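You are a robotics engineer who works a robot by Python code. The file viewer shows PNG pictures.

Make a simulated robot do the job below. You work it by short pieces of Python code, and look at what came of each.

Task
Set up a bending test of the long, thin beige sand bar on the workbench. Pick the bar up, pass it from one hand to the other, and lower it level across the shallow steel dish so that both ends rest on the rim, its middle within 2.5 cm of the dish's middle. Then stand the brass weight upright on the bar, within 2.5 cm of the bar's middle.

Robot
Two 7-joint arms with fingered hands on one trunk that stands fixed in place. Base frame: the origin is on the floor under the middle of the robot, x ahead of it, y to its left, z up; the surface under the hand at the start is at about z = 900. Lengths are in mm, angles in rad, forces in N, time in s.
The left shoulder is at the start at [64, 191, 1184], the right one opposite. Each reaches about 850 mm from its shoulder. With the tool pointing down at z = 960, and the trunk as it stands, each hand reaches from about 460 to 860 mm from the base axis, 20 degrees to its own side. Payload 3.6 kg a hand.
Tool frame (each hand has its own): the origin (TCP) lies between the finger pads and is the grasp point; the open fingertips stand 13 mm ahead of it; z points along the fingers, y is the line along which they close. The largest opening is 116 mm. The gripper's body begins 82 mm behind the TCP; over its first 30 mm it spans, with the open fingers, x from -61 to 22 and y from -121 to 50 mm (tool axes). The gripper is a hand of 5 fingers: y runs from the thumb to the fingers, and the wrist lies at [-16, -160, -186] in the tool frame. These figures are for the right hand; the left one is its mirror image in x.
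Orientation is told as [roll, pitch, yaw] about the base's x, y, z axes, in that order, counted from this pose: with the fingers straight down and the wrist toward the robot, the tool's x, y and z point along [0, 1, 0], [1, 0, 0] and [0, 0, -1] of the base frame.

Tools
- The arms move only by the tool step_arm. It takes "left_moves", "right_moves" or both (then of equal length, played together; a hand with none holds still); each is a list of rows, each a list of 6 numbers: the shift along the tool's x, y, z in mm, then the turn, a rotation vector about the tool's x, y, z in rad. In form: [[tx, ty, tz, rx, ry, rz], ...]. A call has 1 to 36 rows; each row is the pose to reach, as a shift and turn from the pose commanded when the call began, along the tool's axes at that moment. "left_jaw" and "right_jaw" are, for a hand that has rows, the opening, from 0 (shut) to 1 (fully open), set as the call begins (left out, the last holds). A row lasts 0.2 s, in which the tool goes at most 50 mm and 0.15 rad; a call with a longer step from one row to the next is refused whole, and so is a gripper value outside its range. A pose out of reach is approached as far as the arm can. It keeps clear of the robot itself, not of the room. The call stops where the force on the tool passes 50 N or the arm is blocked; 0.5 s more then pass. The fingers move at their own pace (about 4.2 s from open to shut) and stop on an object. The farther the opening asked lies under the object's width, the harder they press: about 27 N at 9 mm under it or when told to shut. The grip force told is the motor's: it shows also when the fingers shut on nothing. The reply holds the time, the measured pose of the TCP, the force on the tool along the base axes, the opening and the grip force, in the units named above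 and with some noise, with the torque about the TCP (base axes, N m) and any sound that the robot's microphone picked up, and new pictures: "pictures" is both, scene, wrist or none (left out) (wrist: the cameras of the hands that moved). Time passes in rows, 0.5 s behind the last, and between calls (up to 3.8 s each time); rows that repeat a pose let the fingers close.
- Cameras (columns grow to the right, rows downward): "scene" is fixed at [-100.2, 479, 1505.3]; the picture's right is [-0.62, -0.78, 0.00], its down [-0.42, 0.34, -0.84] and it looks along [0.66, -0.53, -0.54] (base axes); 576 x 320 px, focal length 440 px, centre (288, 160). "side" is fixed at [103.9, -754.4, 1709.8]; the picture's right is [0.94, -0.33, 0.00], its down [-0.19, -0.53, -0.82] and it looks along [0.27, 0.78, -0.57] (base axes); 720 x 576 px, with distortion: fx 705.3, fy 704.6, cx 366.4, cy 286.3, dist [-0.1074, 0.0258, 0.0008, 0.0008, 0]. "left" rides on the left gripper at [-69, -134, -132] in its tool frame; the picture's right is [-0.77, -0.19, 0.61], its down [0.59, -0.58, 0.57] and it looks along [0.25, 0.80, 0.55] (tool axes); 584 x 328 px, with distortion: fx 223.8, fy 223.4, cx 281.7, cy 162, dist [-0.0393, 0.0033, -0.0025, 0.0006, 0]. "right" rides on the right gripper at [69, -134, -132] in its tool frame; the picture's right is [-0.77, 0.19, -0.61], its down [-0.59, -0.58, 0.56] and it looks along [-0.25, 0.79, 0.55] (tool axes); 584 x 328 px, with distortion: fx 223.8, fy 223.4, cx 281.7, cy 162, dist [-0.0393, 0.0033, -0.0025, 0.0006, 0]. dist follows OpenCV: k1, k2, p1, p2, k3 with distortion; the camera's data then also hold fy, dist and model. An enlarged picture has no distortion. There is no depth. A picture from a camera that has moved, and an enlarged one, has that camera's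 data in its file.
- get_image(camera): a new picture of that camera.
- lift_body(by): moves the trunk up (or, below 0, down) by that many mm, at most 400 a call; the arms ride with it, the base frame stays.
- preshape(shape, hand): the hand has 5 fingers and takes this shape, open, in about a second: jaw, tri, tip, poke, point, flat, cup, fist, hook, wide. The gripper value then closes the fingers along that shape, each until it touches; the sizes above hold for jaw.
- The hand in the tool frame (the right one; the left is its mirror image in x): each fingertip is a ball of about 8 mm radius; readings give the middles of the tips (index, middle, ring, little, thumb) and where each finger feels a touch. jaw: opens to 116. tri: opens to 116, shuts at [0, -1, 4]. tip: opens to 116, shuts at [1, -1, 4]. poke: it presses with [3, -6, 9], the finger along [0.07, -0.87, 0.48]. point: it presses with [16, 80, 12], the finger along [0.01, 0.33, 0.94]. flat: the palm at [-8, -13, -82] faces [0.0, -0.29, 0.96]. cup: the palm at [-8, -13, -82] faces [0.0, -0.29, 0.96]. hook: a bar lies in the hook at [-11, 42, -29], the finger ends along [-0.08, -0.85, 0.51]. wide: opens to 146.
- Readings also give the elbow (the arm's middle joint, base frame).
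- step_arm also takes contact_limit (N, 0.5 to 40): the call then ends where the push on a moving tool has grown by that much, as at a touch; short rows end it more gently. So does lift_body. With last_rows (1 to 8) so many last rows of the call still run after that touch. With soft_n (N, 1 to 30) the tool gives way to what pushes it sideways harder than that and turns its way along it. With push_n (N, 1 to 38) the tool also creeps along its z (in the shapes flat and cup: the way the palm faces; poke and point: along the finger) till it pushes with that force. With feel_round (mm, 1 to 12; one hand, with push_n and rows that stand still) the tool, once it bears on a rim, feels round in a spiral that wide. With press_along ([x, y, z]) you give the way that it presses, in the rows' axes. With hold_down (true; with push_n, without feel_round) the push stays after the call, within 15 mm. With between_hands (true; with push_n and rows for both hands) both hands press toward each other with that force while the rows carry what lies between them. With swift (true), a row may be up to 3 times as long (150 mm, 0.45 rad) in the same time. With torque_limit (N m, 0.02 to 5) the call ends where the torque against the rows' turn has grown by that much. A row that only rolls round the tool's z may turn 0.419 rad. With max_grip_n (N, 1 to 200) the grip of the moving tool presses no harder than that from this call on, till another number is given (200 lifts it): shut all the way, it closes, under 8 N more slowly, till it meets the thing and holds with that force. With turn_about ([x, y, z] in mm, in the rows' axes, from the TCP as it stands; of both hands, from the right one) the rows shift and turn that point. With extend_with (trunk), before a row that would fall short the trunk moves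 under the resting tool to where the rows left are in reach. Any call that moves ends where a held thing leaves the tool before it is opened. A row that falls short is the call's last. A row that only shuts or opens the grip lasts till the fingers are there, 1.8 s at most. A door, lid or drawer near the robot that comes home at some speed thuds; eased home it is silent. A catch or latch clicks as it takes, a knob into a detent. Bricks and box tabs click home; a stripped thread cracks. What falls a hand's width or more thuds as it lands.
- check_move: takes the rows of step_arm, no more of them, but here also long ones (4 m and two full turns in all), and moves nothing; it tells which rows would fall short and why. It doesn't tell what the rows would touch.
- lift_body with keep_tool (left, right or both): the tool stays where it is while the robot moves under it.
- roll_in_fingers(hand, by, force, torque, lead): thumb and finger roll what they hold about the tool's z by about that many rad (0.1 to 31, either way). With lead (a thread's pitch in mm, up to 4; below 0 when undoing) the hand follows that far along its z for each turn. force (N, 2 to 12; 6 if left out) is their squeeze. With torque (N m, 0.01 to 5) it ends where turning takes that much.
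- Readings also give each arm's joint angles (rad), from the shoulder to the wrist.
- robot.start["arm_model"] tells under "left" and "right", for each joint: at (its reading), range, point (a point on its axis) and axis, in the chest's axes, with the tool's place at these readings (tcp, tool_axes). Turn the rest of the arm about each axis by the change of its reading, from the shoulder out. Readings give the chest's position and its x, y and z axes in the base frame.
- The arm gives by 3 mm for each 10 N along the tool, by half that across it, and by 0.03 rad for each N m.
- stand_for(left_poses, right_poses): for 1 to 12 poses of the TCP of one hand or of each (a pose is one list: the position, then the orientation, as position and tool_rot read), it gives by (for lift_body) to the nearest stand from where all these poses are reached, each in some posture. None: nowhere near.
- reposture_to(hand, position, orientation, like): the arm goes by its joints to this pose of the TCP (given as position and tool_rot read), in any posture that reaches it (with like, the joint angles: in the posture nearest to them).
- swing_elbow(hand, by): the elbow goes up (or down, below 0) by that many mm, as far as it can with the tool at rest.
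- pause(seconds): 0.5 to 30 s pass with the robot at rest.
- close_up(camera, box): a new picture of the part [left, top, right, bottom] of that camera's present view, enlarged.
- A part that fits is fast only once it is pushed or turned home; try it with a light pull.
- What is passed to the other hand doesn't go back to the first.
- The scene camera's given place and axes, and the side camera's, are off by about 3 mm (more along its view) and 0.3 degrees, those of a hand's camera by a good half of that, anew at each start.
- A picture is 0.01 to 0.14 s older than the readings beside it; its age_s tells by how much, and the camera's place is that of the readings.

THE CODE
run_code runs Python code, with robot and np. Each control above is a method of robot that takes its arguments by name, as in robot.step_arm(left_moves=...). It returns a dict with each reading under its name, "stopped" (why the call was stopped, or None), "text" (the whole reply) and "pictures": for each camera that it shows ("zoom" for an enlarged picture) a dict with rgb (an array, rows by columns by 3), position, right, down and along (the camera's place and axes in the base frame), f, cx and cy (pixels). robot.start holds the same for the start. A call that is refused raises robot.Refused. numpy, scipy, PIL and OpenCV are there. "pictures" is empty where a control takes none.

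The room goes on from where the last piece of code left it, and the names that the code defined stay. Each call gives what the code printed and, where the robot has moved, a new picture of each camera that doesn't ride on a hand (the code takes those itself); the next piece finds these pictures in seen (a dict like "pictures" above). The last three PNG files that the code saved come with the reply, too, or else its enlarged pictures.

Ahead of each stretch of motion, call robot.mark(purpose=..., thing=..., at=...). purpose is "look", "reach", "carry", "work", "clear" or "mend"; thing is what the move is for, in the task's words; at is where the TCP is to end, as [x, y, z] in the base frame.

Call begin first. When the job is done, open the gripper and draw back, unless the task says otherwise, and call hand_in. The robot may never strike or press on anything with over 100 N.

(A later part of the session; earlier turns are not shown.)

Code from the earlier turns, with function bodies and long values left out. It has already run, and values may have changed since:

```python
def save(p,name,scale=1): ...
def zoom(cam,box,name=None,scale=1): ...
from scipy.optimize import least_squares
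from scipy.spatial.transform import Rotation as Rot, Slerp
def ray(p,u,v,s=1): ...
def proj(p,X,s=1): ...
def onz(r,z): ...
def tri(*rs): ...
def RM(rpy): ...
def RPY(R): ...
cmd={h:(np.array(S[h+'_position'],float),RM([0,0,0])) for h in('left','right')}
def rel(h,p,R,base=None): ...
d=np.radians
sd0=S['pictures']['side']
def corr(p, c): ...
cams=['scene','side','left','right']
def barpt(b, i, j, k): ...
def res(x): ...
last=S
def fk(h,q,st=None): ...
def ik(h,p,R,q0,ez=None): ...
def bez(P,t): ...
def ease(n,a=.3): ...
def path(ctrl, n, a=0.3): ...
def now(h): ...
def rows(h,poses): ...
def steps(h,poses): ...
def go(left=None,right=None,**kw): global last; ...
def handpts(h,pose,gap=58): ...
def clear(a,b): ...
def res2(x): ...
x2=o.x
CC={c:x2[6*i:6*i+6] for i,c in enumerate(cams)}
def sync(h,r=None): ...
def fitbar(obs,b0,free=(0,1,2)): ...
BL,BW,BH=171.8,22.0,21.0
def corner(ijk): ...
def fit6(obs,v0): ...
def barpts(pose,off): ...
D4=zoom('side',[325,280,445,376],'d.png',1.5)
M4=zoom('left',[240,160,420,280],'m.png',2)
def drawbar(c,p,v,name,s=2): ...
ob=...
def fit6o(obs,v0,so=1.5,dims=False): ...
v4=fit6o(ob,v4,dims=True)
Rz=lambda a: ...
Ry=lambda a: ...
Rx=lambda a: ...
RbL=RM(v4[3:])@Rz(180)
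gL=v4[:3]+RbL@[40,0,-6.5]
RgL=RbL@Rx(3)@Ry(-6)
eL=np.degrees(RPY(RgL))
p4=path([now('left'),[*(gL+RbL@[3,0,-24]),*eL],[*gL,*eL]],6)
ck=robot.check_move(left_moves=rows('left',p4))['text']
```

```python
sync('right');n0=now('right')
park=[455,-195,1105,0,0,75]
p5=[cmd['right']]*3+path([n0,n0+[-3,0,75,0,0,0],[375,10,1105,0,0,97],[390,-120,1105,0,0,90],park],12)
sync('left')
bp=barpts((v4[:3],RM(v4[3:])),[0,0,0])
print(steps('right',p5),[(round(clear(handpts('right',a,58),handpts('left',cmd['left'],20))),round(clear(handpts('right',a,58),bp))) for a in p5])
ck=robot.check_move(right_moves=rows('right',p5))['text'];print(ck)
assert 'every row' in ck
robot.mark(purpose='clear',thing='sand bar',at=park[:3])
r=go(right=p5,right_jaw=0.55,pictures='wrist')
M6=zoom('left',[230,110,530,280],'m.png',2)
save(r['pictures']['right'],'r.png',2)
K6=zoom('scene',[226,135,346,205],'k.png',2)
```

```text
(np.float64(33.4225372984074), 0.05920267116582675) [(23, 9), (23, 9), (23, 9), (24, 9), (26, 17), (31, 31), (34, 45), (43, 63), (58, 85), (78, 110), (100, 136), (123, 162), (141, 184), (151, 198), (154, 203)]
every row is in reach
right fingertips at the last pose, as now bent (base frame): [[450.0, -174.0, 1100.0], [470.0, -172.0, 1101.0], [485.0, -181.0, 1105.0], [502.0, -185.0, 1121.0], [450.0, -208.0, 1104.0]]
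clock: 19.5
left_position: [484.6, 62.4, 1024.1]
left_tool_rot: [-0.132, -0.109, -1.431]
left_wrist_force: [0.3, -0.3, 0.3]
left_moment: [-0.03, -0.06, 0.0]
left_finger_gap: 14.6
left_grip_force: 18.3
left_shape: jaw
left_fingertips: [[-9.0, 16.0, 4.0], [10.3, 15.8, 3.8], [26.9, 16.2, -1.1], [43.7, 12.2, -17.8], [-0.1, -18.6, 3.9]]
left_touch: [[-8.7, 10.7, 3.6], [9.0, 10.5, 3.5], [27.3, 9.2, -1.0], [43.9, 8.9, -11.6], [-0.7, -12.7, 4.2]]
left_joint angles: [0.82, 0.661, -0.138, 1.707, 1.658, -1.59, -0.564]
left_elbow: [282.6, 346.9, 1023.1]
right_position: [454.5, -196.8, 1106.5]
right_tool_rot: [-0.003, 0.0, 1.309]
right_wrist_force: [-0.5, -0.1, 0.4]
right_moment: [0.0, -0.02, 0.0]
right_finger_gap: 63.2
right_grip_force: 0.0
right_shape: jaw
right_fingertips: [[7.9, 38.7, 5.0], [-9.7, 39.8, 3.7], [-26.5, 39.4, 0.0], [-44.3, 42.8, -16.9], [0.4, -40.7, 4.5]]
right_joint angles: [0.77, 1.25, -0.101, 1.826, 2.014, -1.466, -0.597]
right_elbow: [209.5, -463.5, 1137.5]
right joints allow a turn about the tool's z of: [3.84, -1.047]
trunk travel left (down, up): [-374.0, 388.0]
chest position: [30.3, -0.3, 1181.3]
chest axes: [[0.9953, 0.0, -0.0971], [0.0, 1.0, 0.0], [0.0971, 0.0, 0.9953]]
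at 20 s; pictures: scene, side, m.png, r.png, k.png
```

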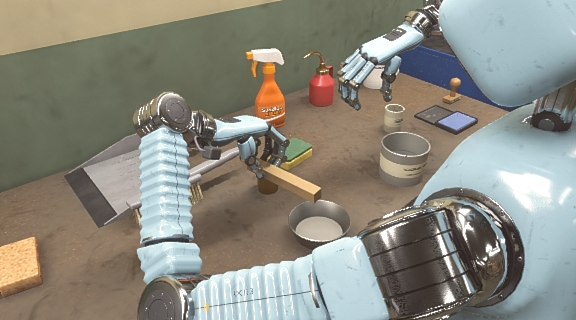

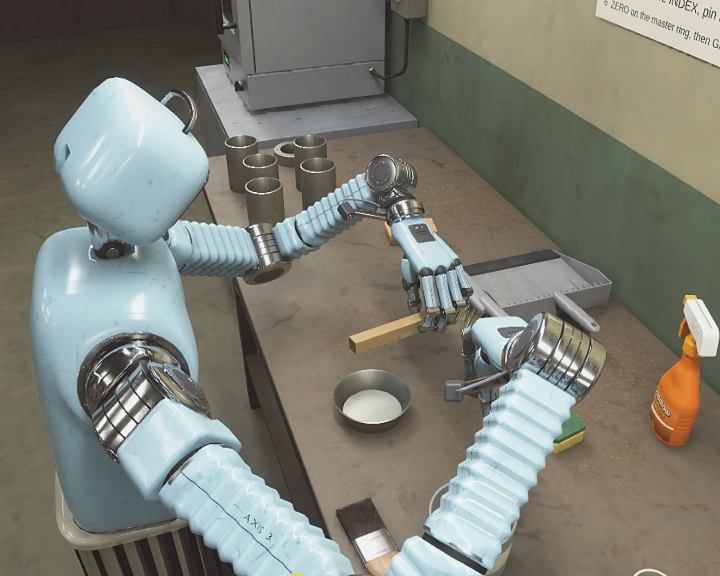

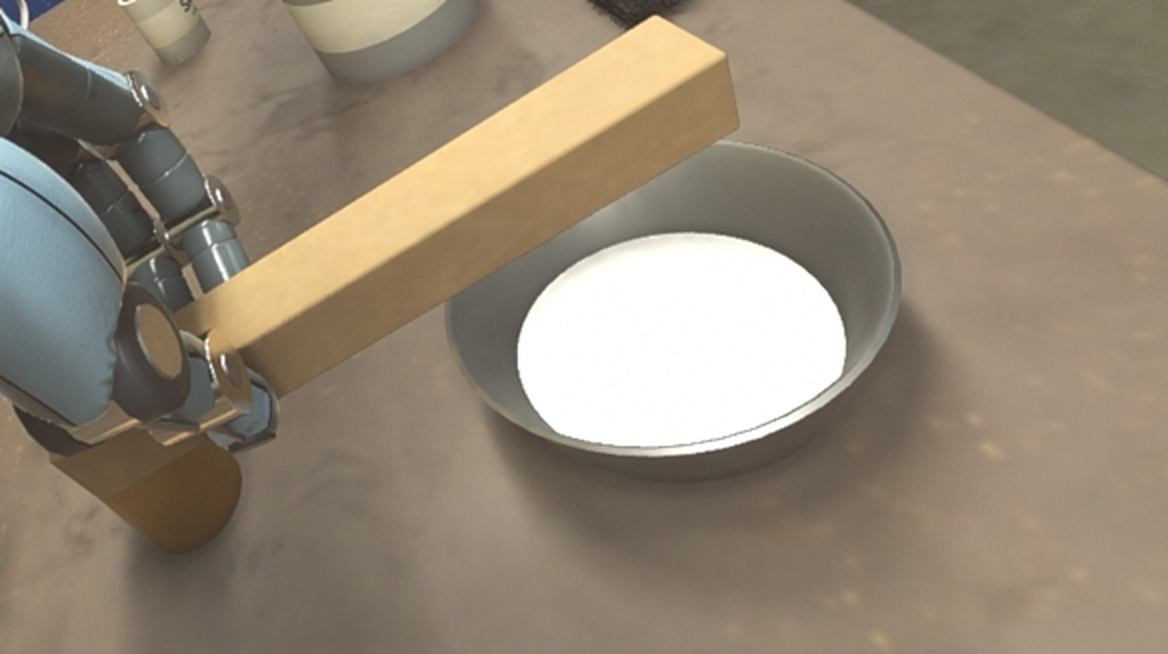

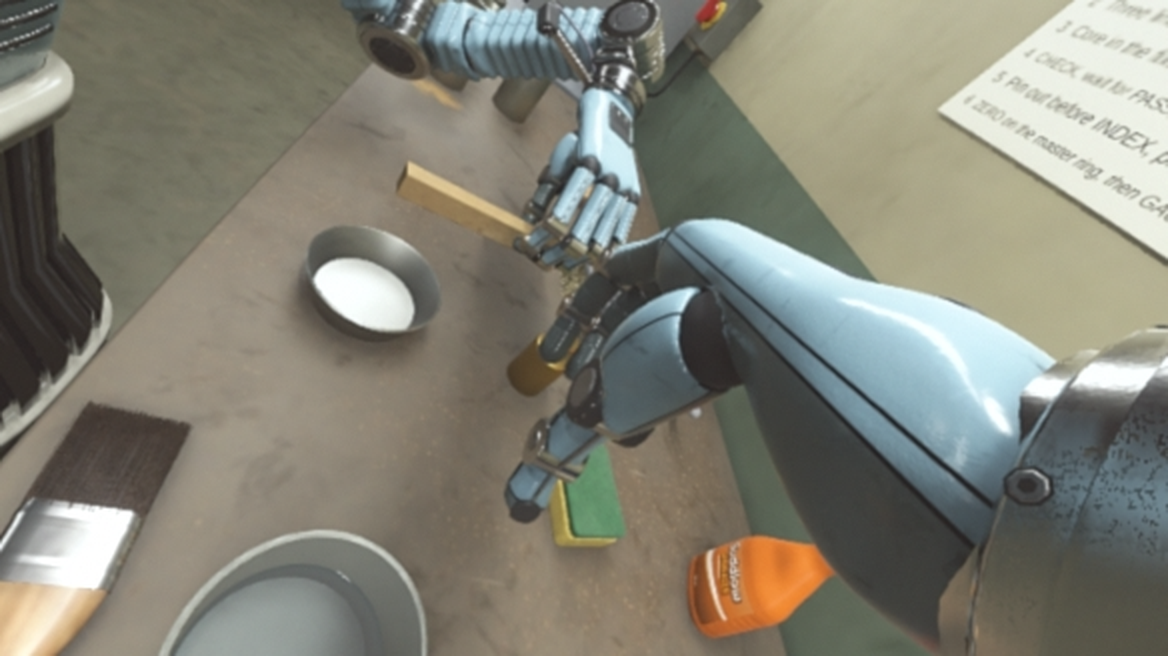

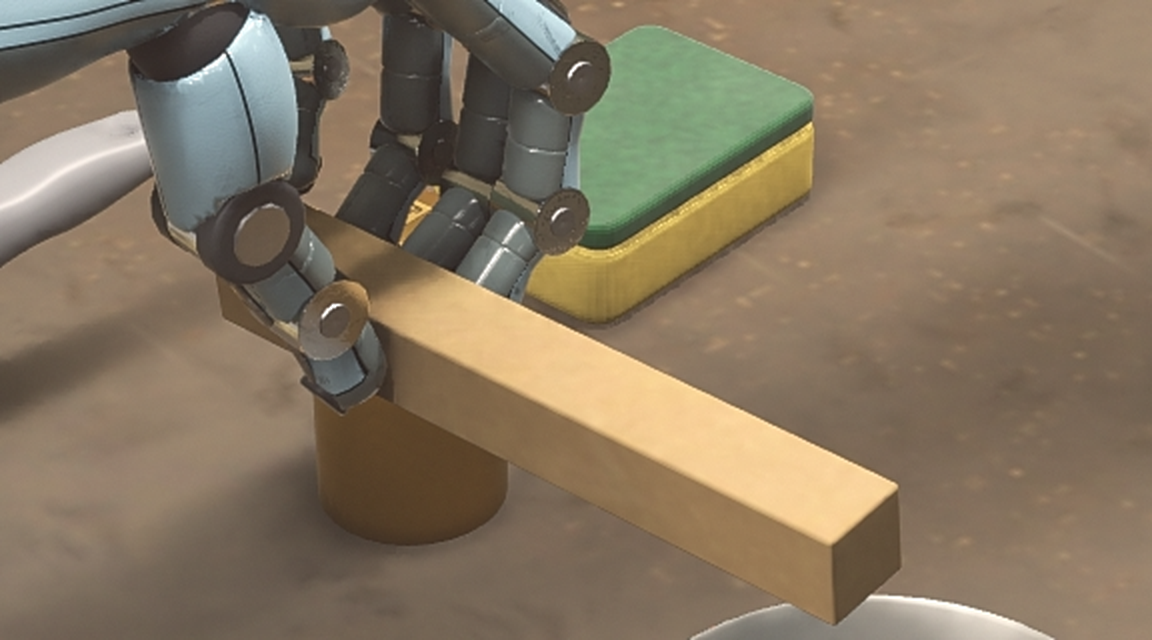

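```python
D6=zoom('side',[335,270,475,382],'d.png',1.5)
J6=zoom('right',[135,70,325,177],'j.png',2)
```

```text
at 20 s; pictures: d.png, j.png
```

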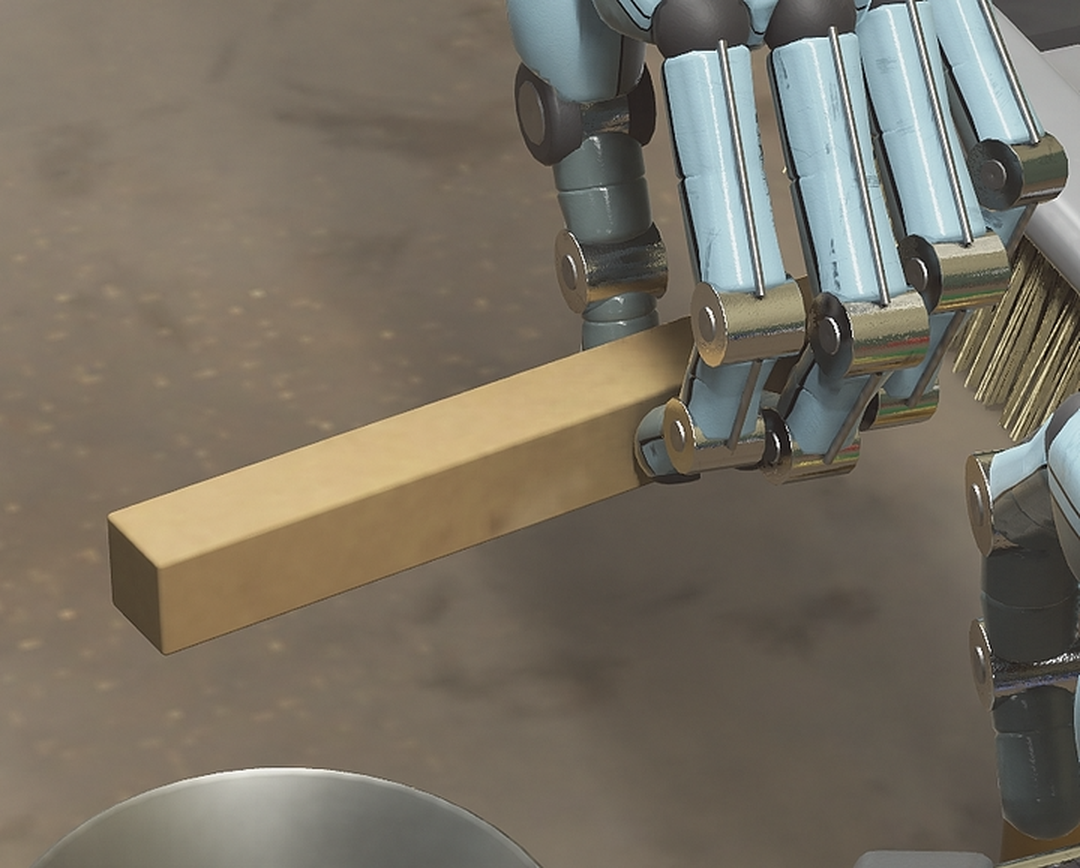

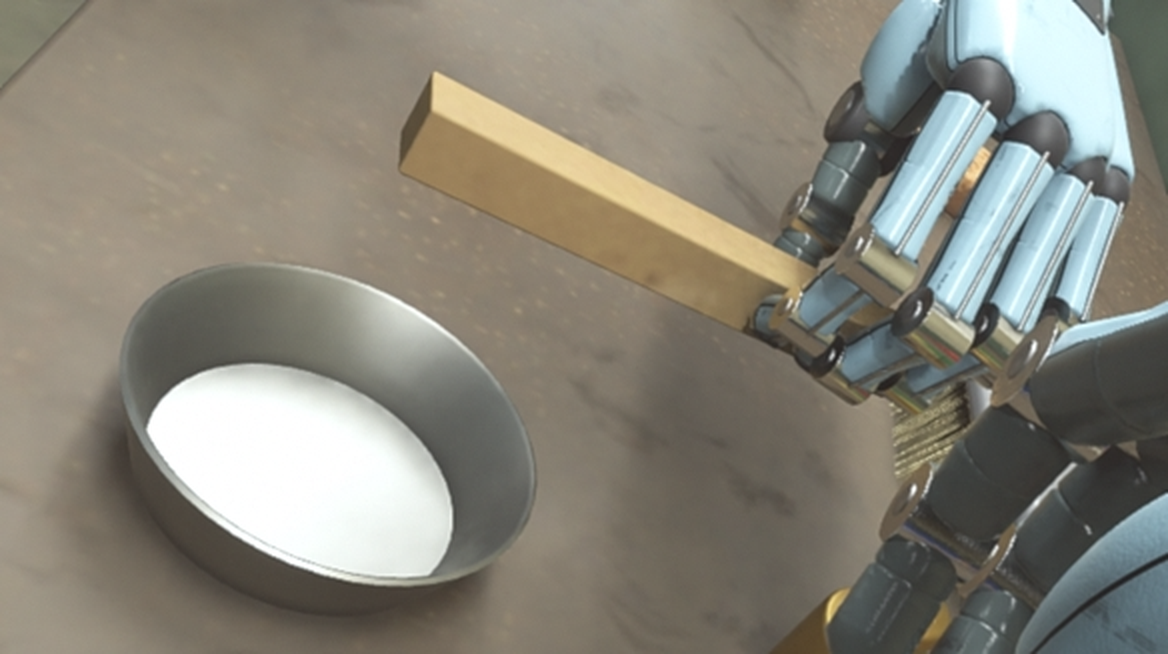

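```python
ob6=[('left',M6,2,(1,-1,1),(656,14)),('left',M6,2,(1,1,1),(726,54)),('left',M6,2,(1,1,0),(739,128)),('left',M6,2,(-1,1,1),(50,461)),('left',M6,2,(-1,1,0),(104,502)),
('scene',K6,2,(1,1,1),(833,545)),('scene',K6,2,(1,-1,1),(898,485)),('scene',K6,2,(1,-1,0),(901,566)),('scene',K6,2,(1,1,0),(836,626)),('scene',K6,2,(-1,1,0),(222,317)),
('side',D6,1.5,(1,1,1),(108,515)),('side',D6,1.5,(1,-1,1),(160,569)),('side',D6,1.5,(1,-1,0),(164,656)),('side',D6,1.5,(1,1,0),(113,602)),
('right',J6,2,(1,1,1),(434,70)),('right',J6,2,(1,-1,1),(433,109)),('right',J6,2,(1,-1,0),(399,171)),('right',J6,2,(1,1,0),(401,131))]
rimL=[(445,320),(460,367),(500,413),(570,446),(650,456),(740,445),(820,406),(880,348),(902,285),(885,222),(830,173),(770,148)]
rimR=[(120,370),(135,316),(180,277),(260,262),(350,279),(440,325),(505,392),(537,475),(515,545),(450,581),(380,587),(290,567),(200,512),(140,440)]
def rpt(c,cc,p,s,X,uv,sg):
    q=corr(p,cc[c]);dep=(X-q['position'])@q['along']
    return list((proj(q,X,s)[0]-uv)/s/q['f']*dep/sg)
def res3(dx):
    x=X0+dx
    r=list(res2(x[:41]));cc={c:x[6*i:6*i+6] for i,c in enumerate(cams)};dsh=x[34:38]
    for v,obs in((x[41:47],ob),(x[47:53],ob6)):
        for c,p,s,ijk,uv in obs: r+=rpt(c,cc,p,s,v[:3]+RM(v[3:])@corner(ijk),uv,.5)
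    for c,p,pts in(('left',M6,rimL),('right',J6,rimR)):
        q=corr(p,cc[c])
        for uv in pts: r.append((np.linalg.norm(onz(ray(q,*uv,2),dsh[2])[:2]-dsh[:2])-dsh[3])/.7)
    return np.array(r)
X0=np.r_[x2,v4,v4]
o=least_squares(res3,np.zeros(53),x_scale='jac');x3=X0+o.x
CC={c:x3[6*i:6*i+6] for i,c in enumerate(cams)}
for c in cams: print(c,CC[c][:3],np.degrees(CC[c][3:]))
wt=x3[31:34];dish=x3[34:38];print(x3[24:31],wt,dish,o.cost,len(o.fun));print(x3[47:50],np.degrees(x3[50:53]))
v6=fit6o(ob6,x3[47:53])
sync('left')
bt=cmd['left'][1].T@(v6[:3]-cmd['left'][0]);bR=cmd['left'][1].T@RM(v6[3:])
print(bt,np.degrees(Rot.from_matrix(bR@Rz(180)).as_rotvec()))
def tool_for_bar(c,yaw):
    Rt=RM([0,0,d(yaw)])@bR.T;return np.r_[np.array(c)-Rt@bt,np.degrees(RPY(Rt))]
for yw in(98,105,110):
    t=tool_for_bar([dish[0],dish[1],dish[2]+BH/2],yw);print(t)
    q,e=ik('left',t[:3],RM(d(t[3:])),np.array(last['left_joint angles']));print(q,e,fk('left',q)[2][3])
print((np.array(last['left_fingertips'])@RM(d(t[3:])).T+t[:3]))
print('table edge',[onz(ray(corr(sd0,CC['side']),*uv),901) for uv in[(233,280),(275,390),(335,540)]])
```

```text
scene [-1.17 -1.06  1.12] [0.02 0.17 0.57]
side [ 0.69  3.54 -6.98] [-0.11 -0.13  0.07]
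left [0.66 2.1  0.11] [-0.09  0.1   0.04]
right [ 1.27  0.66 -0.65] [-0.07  0.04  0.32]
[502.51 170.7    0.72 171.93  21.98  20.9  900.38] [567.72   1.18 981.36] [382.4   12.32 933.68  62.22] 47.46488930678258 221
[ 444.93   55.56 1019.02] [  0.54   5.21 100.1 ]
[ 444.86   55.49 1019.19] [  0.5    5.09 100.09] dims [171.8  22.   21. ] ['left', 'right', 'scene', 'side'] [-0.07 -0.33 -0.28  0.01 -0.1  -0.07  0.03 -0.14] rms 0.21639719246600544
[-39.3    0.77  10.29] [ 1.    7.26 -2.15]
[422.38  17.34 949.41  -7.24  -1.14 -84.08]
[ 0.66  0.6  -0.28  1.95  1.49 -1.52 -0.48] 0.002446280118537626 [250.36 337.27 978.73]
[421.47  22.18 949.41  -7.24  -1.14 -77.08]
[ 0.61  0.61 -0.25  2.03  1.41 -1.48 -0.36] 0.0036836413039953446 [235.62 344.08 970.93]
[420.46  25.55 949.41  -7.24  -1.14 -72.08]
[ 0.57  0.61 -0.23  2.1   1.35 -1.47 -0.28] 0.004586779079367173 [225.15 346.57 964.55]
[[416.42   7.37 946.89]
 [434.62  13.42 944.65]
 [450.98  18.35 947.43]
 [467.52  28.2  961.79]
 [414.2   42.99 945.18]]
table edge [array([239.38, 463.03, 901.  ]), array([244.9 , 111.05, 901.  ]), array([ 251.66, -203.81,  901.  ])]
at 20 s; pictures: none, as the robot has not moved
```

```python
YB=96
tP=tool_for_bar([dish[0],dish[1],dish[2]+BH/2],YB);print(tP)
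n0=now('left')
p6=path([n0,tP+[0,0,60,0,0,0],tP+[0,0,10,0,0,0]],9)
print(steps('left',p6))
ck=robot.check_move(left_moves=rows('left',p6))['text'];assert 'every row' in ck,ck
robot.mark(purpose='carry',thing='sand bar',at=[float(a) for a in tP[:3]])
r=go(left=p6)
M7=zoom('left',[230,110,530,280],'m.png',2)
J7=zoom('right',[125,95,275,180],'j.png',2)
D7=zoom('side',[305,335,445,447],'d.png',1.5)
```

```text
[422.53  15.95 949.41  -7.24  -1.14 -86.08]
(np.float64(15.879557712740331), 0.021154432952126136)
clock: 22.3
left_position: [420.6, 16.8, 960.6]
left_tool_rot: [-0.131, -0.02, -1.5]
left_wrist_force: [0.2, 0.0, 0.3]
left_moment: [-0.02, -0.07, -0.01]
left_finger_gap: 14.6
left_grip_force: 18.1
left_shape: jaw
left_fingertips: [[-9.0, 16.0, 4.0], [10.3, 15.8, 3.8], [26.9, 16.2, -1.1], [43.7, 12.2, -17.8], [-0.7, -17.4, 3.7]]
left_touch: [[-9.5, 10.5, 3.5], [8.7, 10.3, 3.7], [26.6, 9.2, -0.8], [43.7, 8.6, -12.2], [0.9, -11.4, 4.5]]
left_joint angles: [0.7, 0.611, -0.284, 1.932, 1.529, -1.534, -0.48]
left_elbow: [258.9, 333.3, 985.4]
right_position: [454.0, -196.7, 1106.5]
right_tool_rot: [-0.003, -0.001, 1.311]
right_wrist_force: [0.1, -0.1, -0.5]
right_moment: [-0.03, 0.01, 0.02]
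right_finger_gap: 63.2
right_grip_force: 0.1
right_shape: jaw
right_fingertips: [[7.9, 38.7, 5.0], [-9.7, 39.8, 3.7], [-26.5, 39.4, 0.0], [-44.3, 42.8, -16.9], [0.4, -40.7, 4.5]]
right_joint angles: [0.768, 1.25, -0.099, 1.827, 2.014, -1.466, -0.597]
right_elbow: [209.5, -463.5, 1137.5]
left joints allow a turn about the tool's z of: [2.269, -1.396]
trunk travel left (down, up): [-374.0, 388.0]
chest position: [29.0, -0.2, 1181.7]
chest axes: [[0.9953, 0.0, -0.097], [0.0, 1.0, 0.0002], [0.097, -0.0002, 0.9953]]
at 22 s; pictures: scene, side, m.png, j.png, d.png
```

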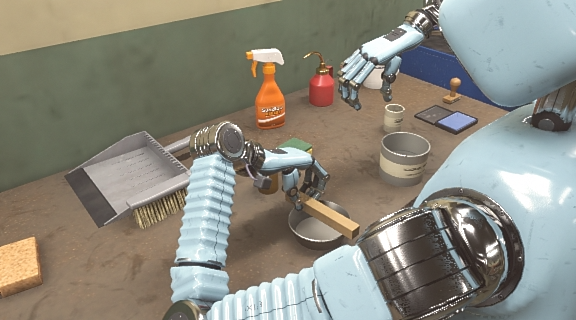

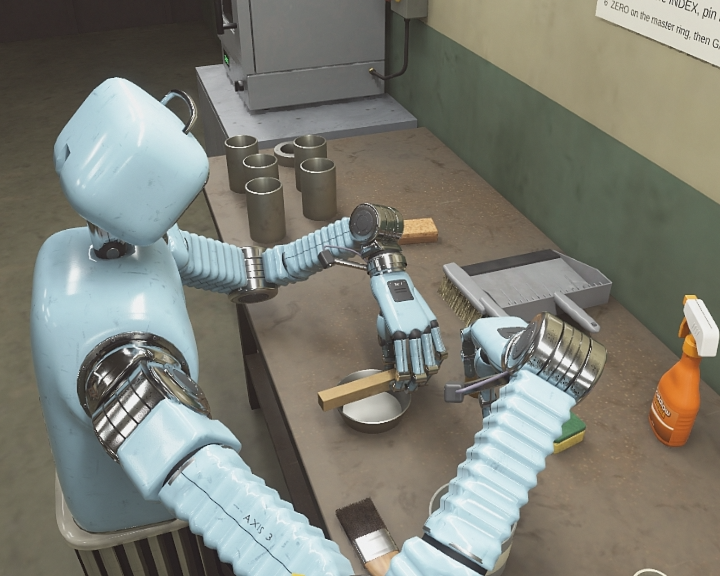

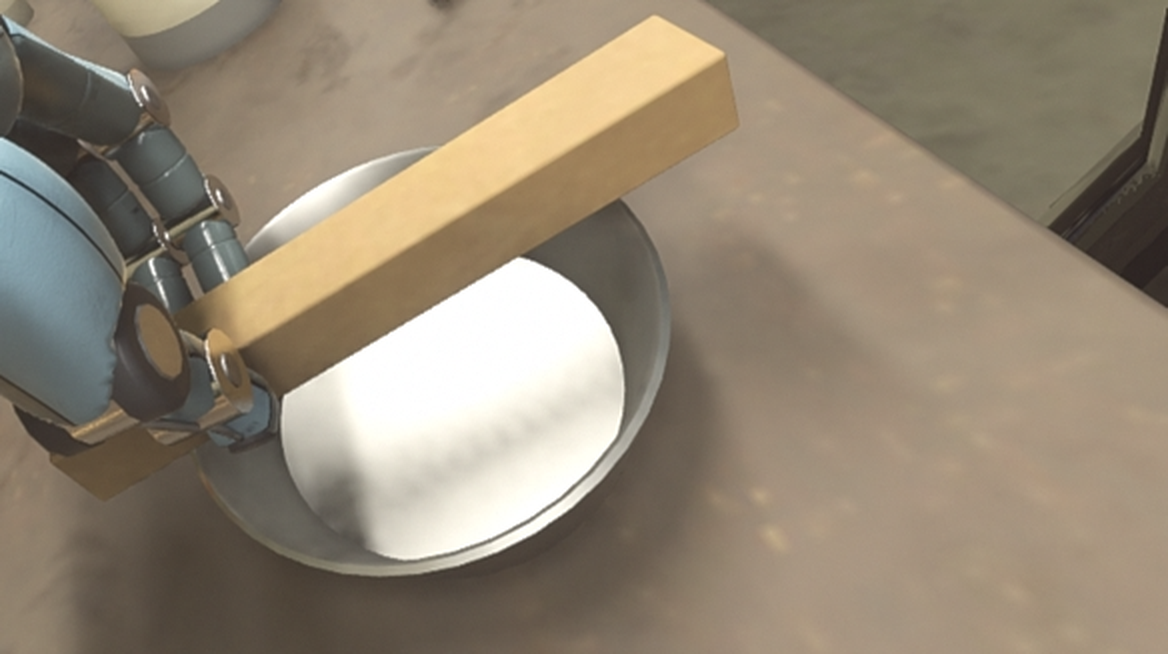

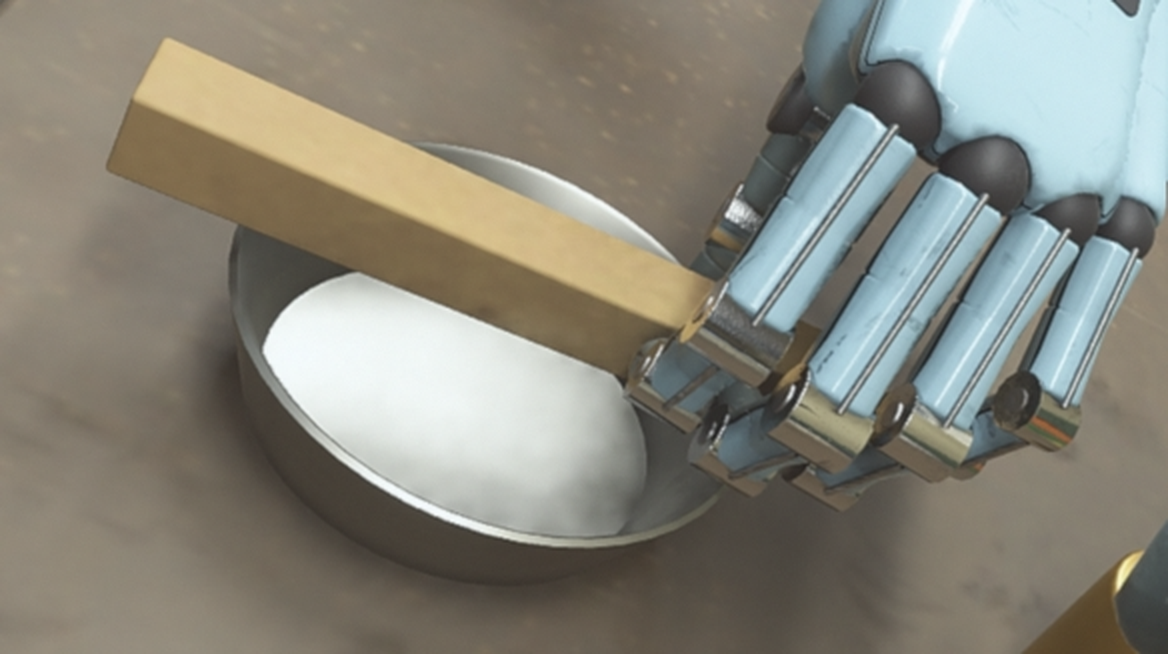

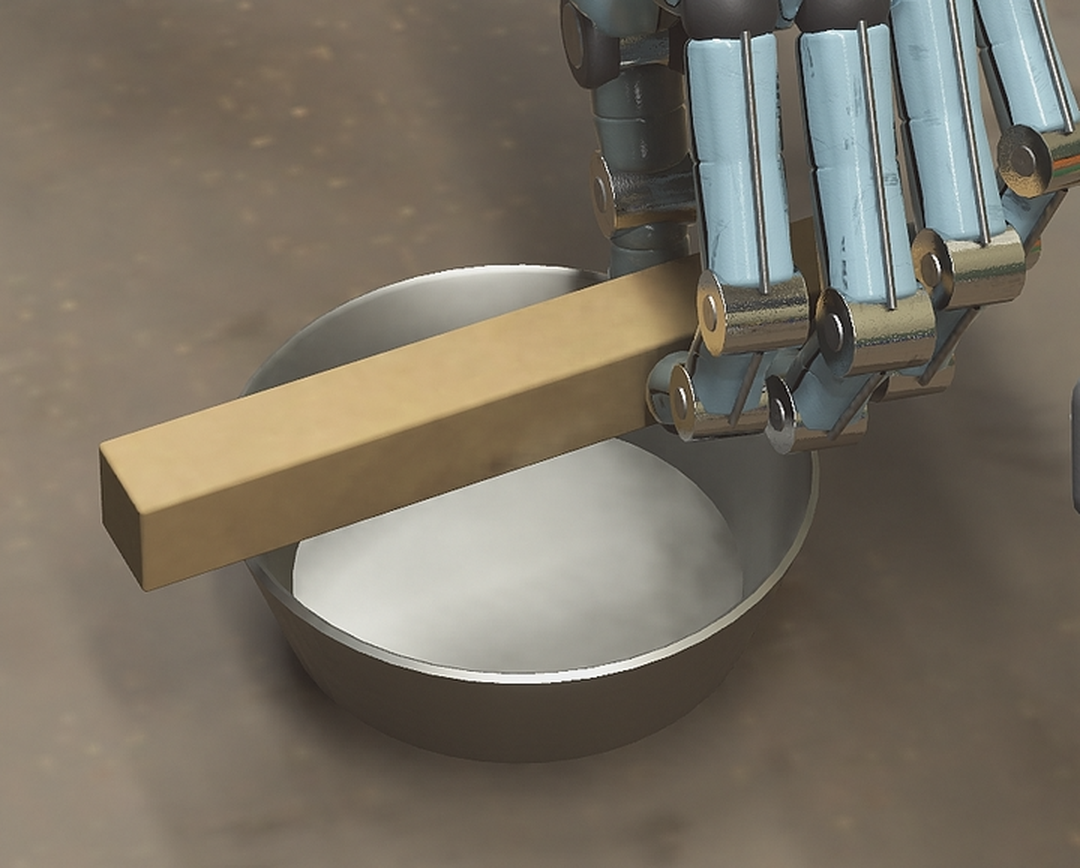

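```python
ob7=[('left',M7,2,(1,-1,1),(656,14)),('left',M7,2,(1,1,1),(726,54)),('left',M7,2,(1,1,0),(739,127)),('left',M7,2,(-1,1,1),(50,461)),('left',M7,2,(-1,1,0),(104,501)),
('side',D7,1.5,(1,1,1),(100,444)),('side',D7,1.5,(1,-1,1),(141,515)),('side',D7,1.5,(1,-1,0),(145,593)),('side',D7,1.5,(1,1,0),(103,522)),
('right',J7,2,(1,1,1),(166,36)),('right',J7,2,(1,-1,1),(133,100)),('right',J7,2,(1,-1,0),(106,169))]
v7=fit6o(ob7,np.r_[381,13,955,0,0,d(96)])
def fitdish(obs,z=None):
    def f(x):
        return [np.linalg.norm(onz(ray(corr(p,CC[c]),*uv,s),x[2])[:2]-x[:2])-dish[3] for c,p,s,pts in obs for uv in pts]
    o=least_squares(f,dish[:3]);print('dish',o.x,np.std(o.fun));return o.x
fitdish([('left',M7,2,[(622,196),(660,252),(671,320),(655,400),(590,492),(500,552),(390,576),(290,562),(220,510),(255,233),(330,179),(410,150)]),
('side',D7,1.5,[(250,385),(330,311),(420,274),(510,264),(818,480),(790,570),(700,642),(520,685),(400,669),(300,622)]),
('right',J7,2,[(228,280),(258,370),(350,467),(470,530),(580,548),(680,528),(430,142),(560,175),(660,243)])])
save(zoom('right',[140,0,300,90]),'j.png',2)
save(zoom('side',[190,220,330,332]),'d.png',1.2)
```

```text
[380.26  11.87 955.4 ] [ 0.33 -0.29 95.99] dims [171.8  22.   21. ] ['left', 'right', 'side'] [-0.37  0.29 -0.17 -0.5  -0.4  -0.45] rms 0.17016224665517715
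dish [381.95  11.53 934.36] 0.4492466592236872
at 22 s; pictures: j.png, d.png
```

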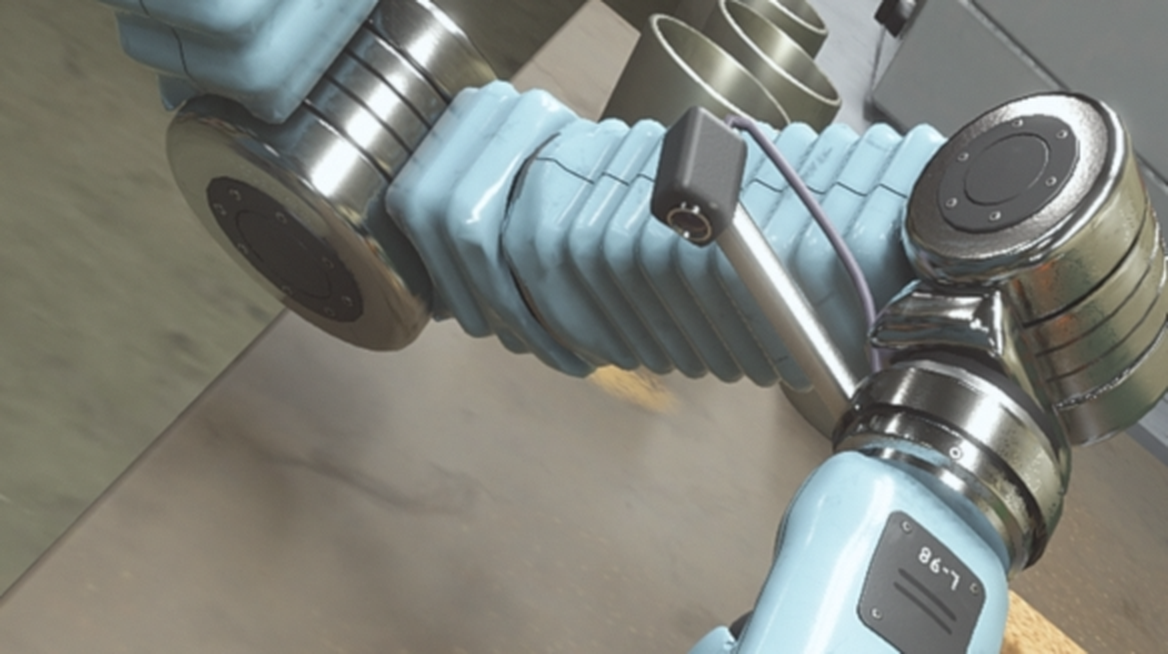

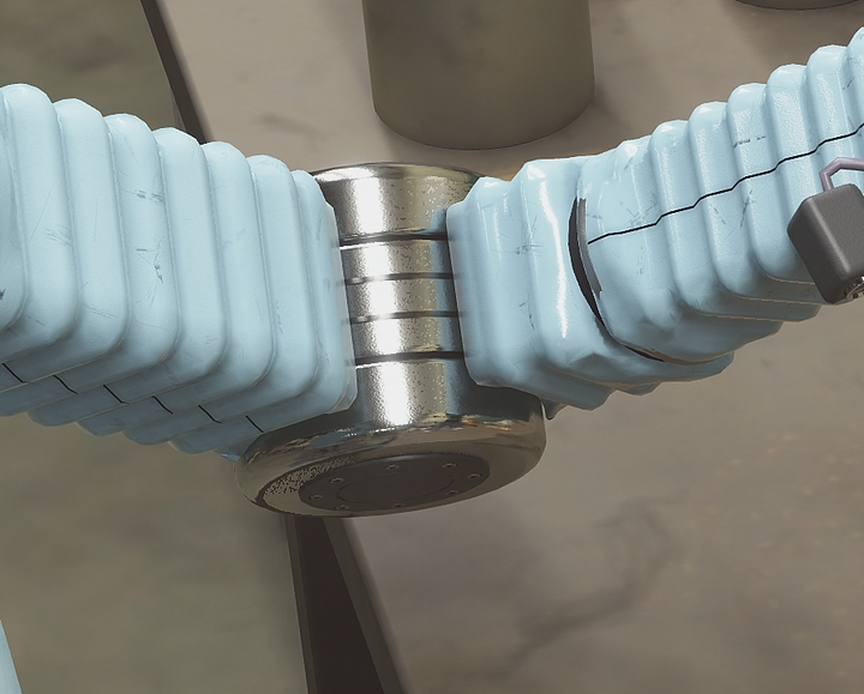

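```python
Je=zoom('right',[140,0,300,90]);De=zoom('side',[190,220,330,332])
fc,e=tri(ray(corr(Je,CC['right']),285,248,2),ray(corr(De,CC['side']),394,480,1.2));print(fc,e)
q=np.array(last['left_joint angles']);P0,R0_,pts=fk('left',q);q2=q.copy();q2[3]+=.1
ax=Rot.from_matrix(fk('left',q2)[1]@R0_.T).as_rotvec()/.1;print(ax,pts[3])
rad=(548-236)/2/1.2/De['f']*((fc-De['position'])@De['along']);print(rad,'lowest',fc[2]-rad*np.sqrt(1-ax[2]**2))
for p,yw in(([568,1,945],-86),([568,1,945],-70),([382,12,1000],-86),([382,12,1000],-70)):
    qq,e=ik('left',np.array(p),RM([0,0,d(yw)]),q);print(p,yw,qq,fk('left',qq)[2][3])
```

```text
[254.77 305.44 958.67] [0.22 0.22]
[-0.09 -0.75 -0.65] [258.25 337.02 987.66]
46.74475951729558 lowest 923.2303863111741
[568, 1, 945] -86 [ 0.99  0.49 -0.36  1.32  1.44 -1.46 -0.88] [ 325.77  278.54 1035.91]
[568, 1, 945] -70 [ 0.89  0.52 -0.36  1.56  1.26 -1.34 -0.52] [ 303.93  296.93 1013.68]
[382, 12, 1000] -86 [ 0.7   0.65 -0.25  2.2   1.49 -1.55 -0.32] [257.53 348.08 995.68]
[382, 12, 1000] -70 [ 0.64  0.62 -0.22  2.36  1.25 -1.57 -0.02] [243.45 345.06 979.81]
at 22 s; pictures: 074_zoom.png, 075_zoom.png
```

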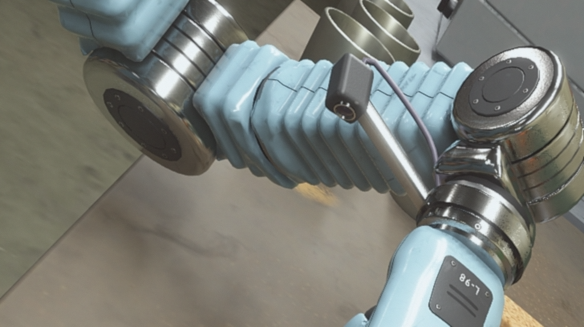

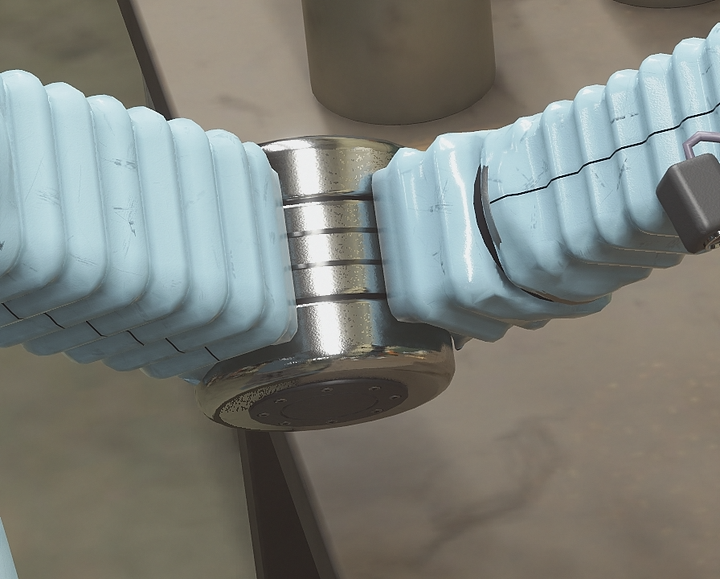

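```python
sync('left');p0,R0c=cmd['left']
p7=[(p0+[dx,0,-dz],R0c) for dx,dz in((.6,3),(1.2,6),(1.6,8),(1.6,9.5),(1.6,10.5),(1.6,11.3),(1.6,12))]
robot.mark(purpose='carry',thing='sand bar',at=[float(a) for a in p7[-2][0]])
r=go(left=p7,contact_limit=2.5)
M8=zoom('left',[230,110,530,280],'m.png',2)
J8=zoom('right',[125,95,275,180],'j.png',2)
D8=zoom('side',[305,335,445,447],'d.png',1.5)
```

```text
clock: 24.0
left_position: [422.2, 16.4, 950.9]
left_tool_rot: [-0.131, -0.02, -1.5]
left_wrist_force: [-0.8, 0.6, 1.8]
left_moment: [0.04, -0.07, -0.02]
left_finger_gap: 14.9
left_grip_force: 18.1
left_shape: jaw
left_fingertips: [[-9.0, 16.0, 4.0], [9.6, 15.5, 4.2], [26.9, 16.2, -1.1], [43.7, 12.2, -17.8], [-1.3, -17.8, 3.6]]
left_touch: [[-8.9, 11.0, 3.6], [9.0, 9.9, 3.8], [26.9, 9.4, -1.3], [43.9, 9.1, -11.8], [-0.1, -11.7, 3.6]]
left_joint angles: [0.688, 0.606, -0.293, 1.918, 1.518, -1.522, -0.503]
left_elbow: [258.0, 336.9, 983.4]
right_position: [454.1, -197.0, 1106.1]
right_tool_rot: [-0.005, -0.001, 1.311]
right_wrist_force: [0.7, 0.0, 0.2]
right_moment: [-0.01, 0.0, 0.04]
right_finger_gap: 63.2
right_grip_force: 0.0
right_shape: jaw
right_fingertips: [[7.9, 38.7, 5.0], [-9.7, 39.8, 3.7], [-26.5, 39.4, 0.0], [-44.3, 42.8, -16.9], [0.4, -40.7, 4.5]]
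right_joint angles: [0.768, 1.25, -0.099, 1.827, 2.014, -1.466, -0.597]
right_elbow: [209.5, -463.5, 1137.5]
left joints allow a turn about the tool's z of: [2.269, -1.396]
trunk travel left (down, up): [-375.0, 388.0]
chest position: [28.8, -0.1, 1181.7]
chest axes: [[0.9953, 0.0001, -0.0967], [-0.0001, 1.0, 0.0001], [0.0967, -0.0001, 0.9953]]
stopped in row 6 (left hand): the force on the tool changed by as much as was asked; the commanded pose now lies on the row's line, as far along as the tool got
at 24 s; pictures: scene, side, m.png, j.png, d.png
```

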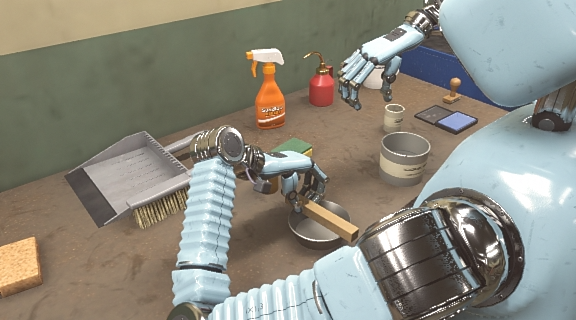

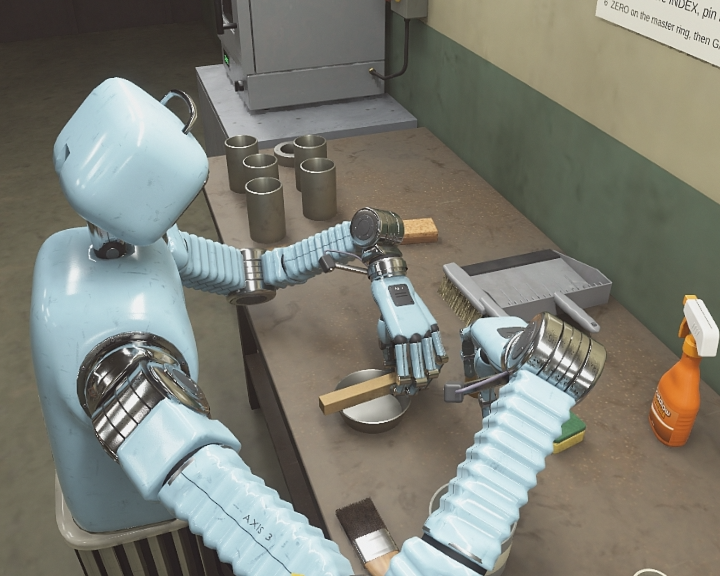

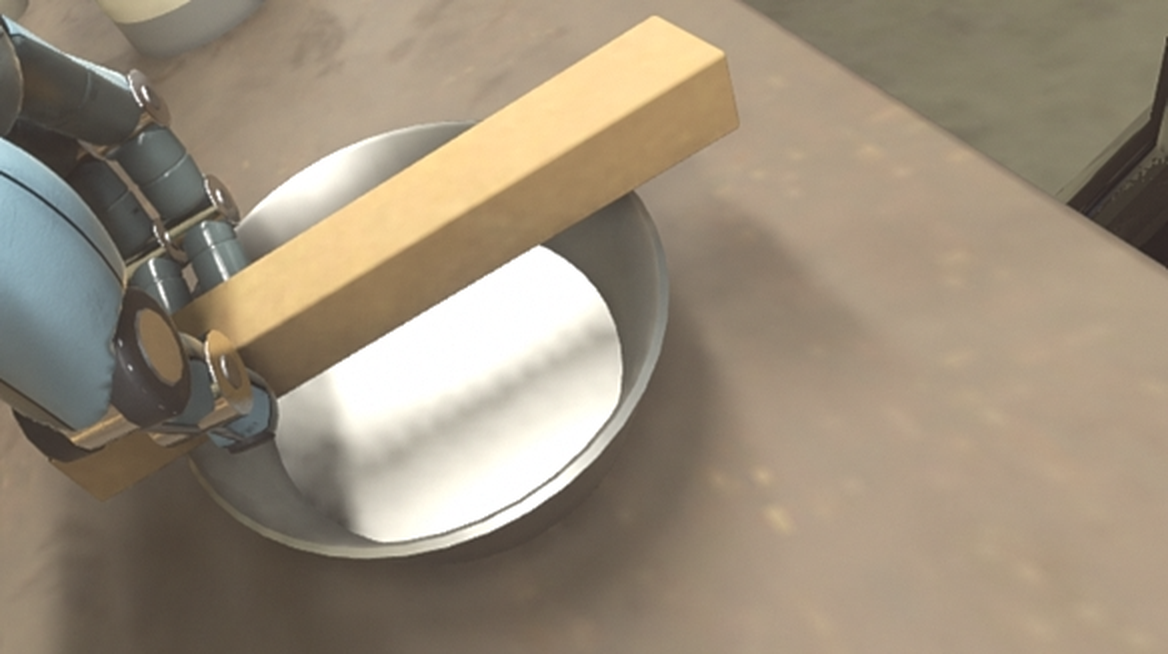

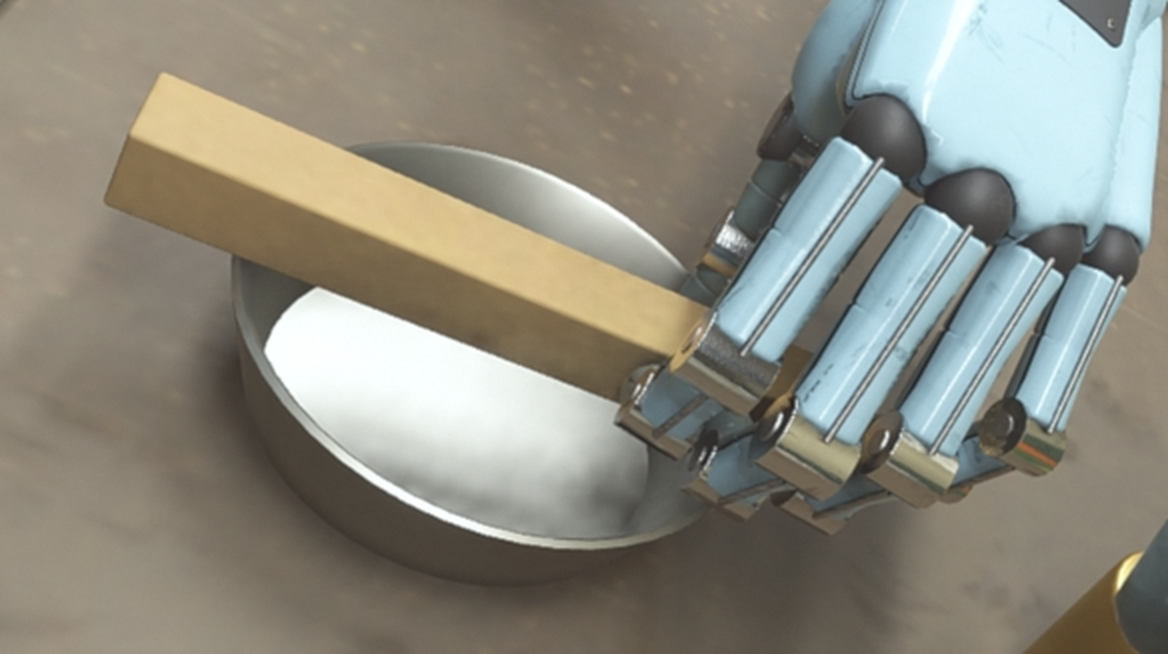

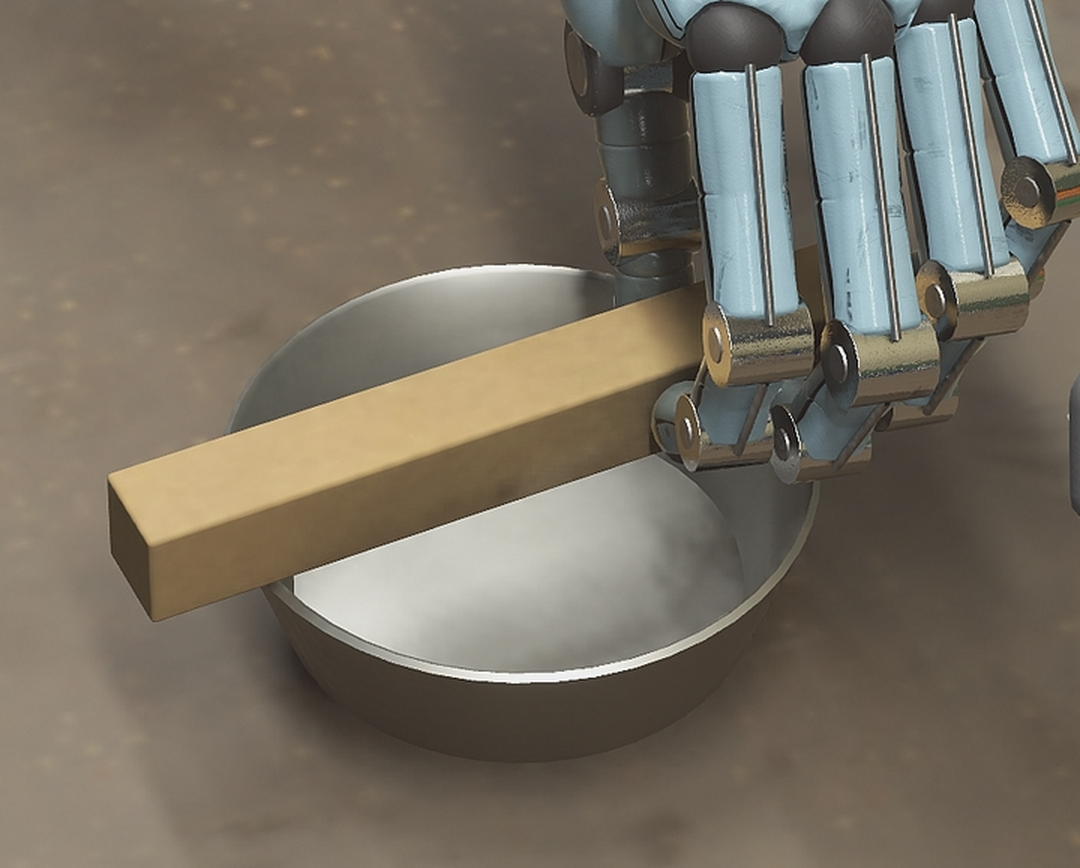

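```python
sync('left');n0=now('left');relpose=cmd['left']
end=[450,17,992,0,0,-85]
p8=[cmd['left']]*3+path([n0,n0+[0,0,28,0,0,0],end],5)
robot.mark(purpose='clear',thing='sand bar',at=end[:3])
r=go(left=p8,left_jaw=0.75)
robot.mark(purpose='reach',thing='brass weight',at=[float(wt[0]),float(wt[1]),950])
r=robot.preshape(shape='tri',hand='left');last=r;print(r['text'])
M9=zoom('left',[150,110,530,328],'m.png',2)
J9=zoom('right',[125,95,325,208],'j.png',2)
K9=zoom('scene',[230,150,400,250],'k.png',2)
```

```text
clock: 26.9
left_position: [449.3, 16.3, 993.0]
left_tool_rot: [-0.004, 0.002, -1.486]
left_wrist_force: [0.3, -0.5, -0.2]
left_moment: [0.03, 0.02, -0.01]
left_finger_gap: 87.0
left_grip_force: 0.1
left_shape: jaw
left_fingertips: [[-8.8, 50.8, 5.1], [9.0, 51.0, 3.4], [26.5, 52.0, -0.1], [44.0, 55.5, -16.3], [0.1, -51.9, 3.9]]
left_joint angles: [0.791, 0.632, -0.276, 1.936, 1.484, -1.529, -0.478]
left_elbow: [279.3, 335.2, 1007.9]
right_position: [454.3, -197.1, 1106.1]
right_tool_rot: [-0.003, -0.001, 1.311]
right_wrist_force: [-0.9, 0.3, 0.1]
right_moment: [0.01, 0.01, 0.02]
right_finger_gap: 63.2
right_grip_force: 0.1
right_shape: jaw
right_fingertips: [[7.9, 38.7, 5.0], [-9.7, 39.8, 3.7], [-26.5, 39.4, 0.0], [-44.3, 42.8, -16.9], [0.4, -40.7, 4.5]]
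right_joint angles: [0.768, 1.25, -0.099, 1.827, 2.014, -1.466, -0.597]
right_elbow: [209.5, -463.5, 1137.5]
left joints allow a turn about the tool's z of: [2.269, -1.396]
trunk travel left (down, up): [-375.0, 388.0]
chest position: [29.1, -0.2, 1181.7]
chest axes: [[0.9953, 0.0, -0.097], [0.0, 1.0, 0.0002], [0.097, -0.0002, 0.9953]]
clock: 27.8
left_position: [449.5, 16.2, 993.2]
left_tool_rot: [-0.004, 0.0, -1.486]
left_wrist_force: [0.8, 1.3, -0.3]
left_moment: [-0.01, -0.03, 0.01]
left_finger_gap: 106.6
left_grip_force: 0.1
left_shape: tri
left_fingertips: [[-9.3, 66.4, 4.4], [8.7, 65.4, 5.8], [25.8, -25.4, -46.7], [37.7, -27.5, -53.4], [0.3, -68.1, 3.5]]
left_joint angles: [0.792, 0.63, -0.276, 1.934, 1.485, -1.529, -0.478]
left_elbow: [279.3, 335.2, 1007.9]
right_position: [454.3, -197.0, 1106.2]
right_tool_rot: [-0.005, -0.001, 1.311]
right_wrist_force: [0.2, -1.0, 0.5]
right_moment: [-0.01, -0.03, 0.02]
right_finger_gap: 63.2
right_grip_force: 0.1
right_shape: jaw
right_fingertips: [[7.9, 38.7, 5.0], [-9.7, 39.8, 3.7], [-26.5, 39.4, 0.0], [-44.3, 42.8, -16.9], [0.4, -40.7, 4.5]]
right_joint angles: [0.768, 1.25, -0.099, 1.827, 2.014, -1.466, -0.597]
right_elbow: [209.5, -463.5, 1137.5]
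trunk travel left (down, up): [-375.0, 388.0]
chest position: [29.0, -0.1, 1181.7]
chest axes: [[0.9953, 0.0, -0.0969], [0.0, 1.0, 0.0001], [0.0969, -0.0001, 0.9953]]
at 28 s; pictures: scene, side, m.png, j.png, k.png
```

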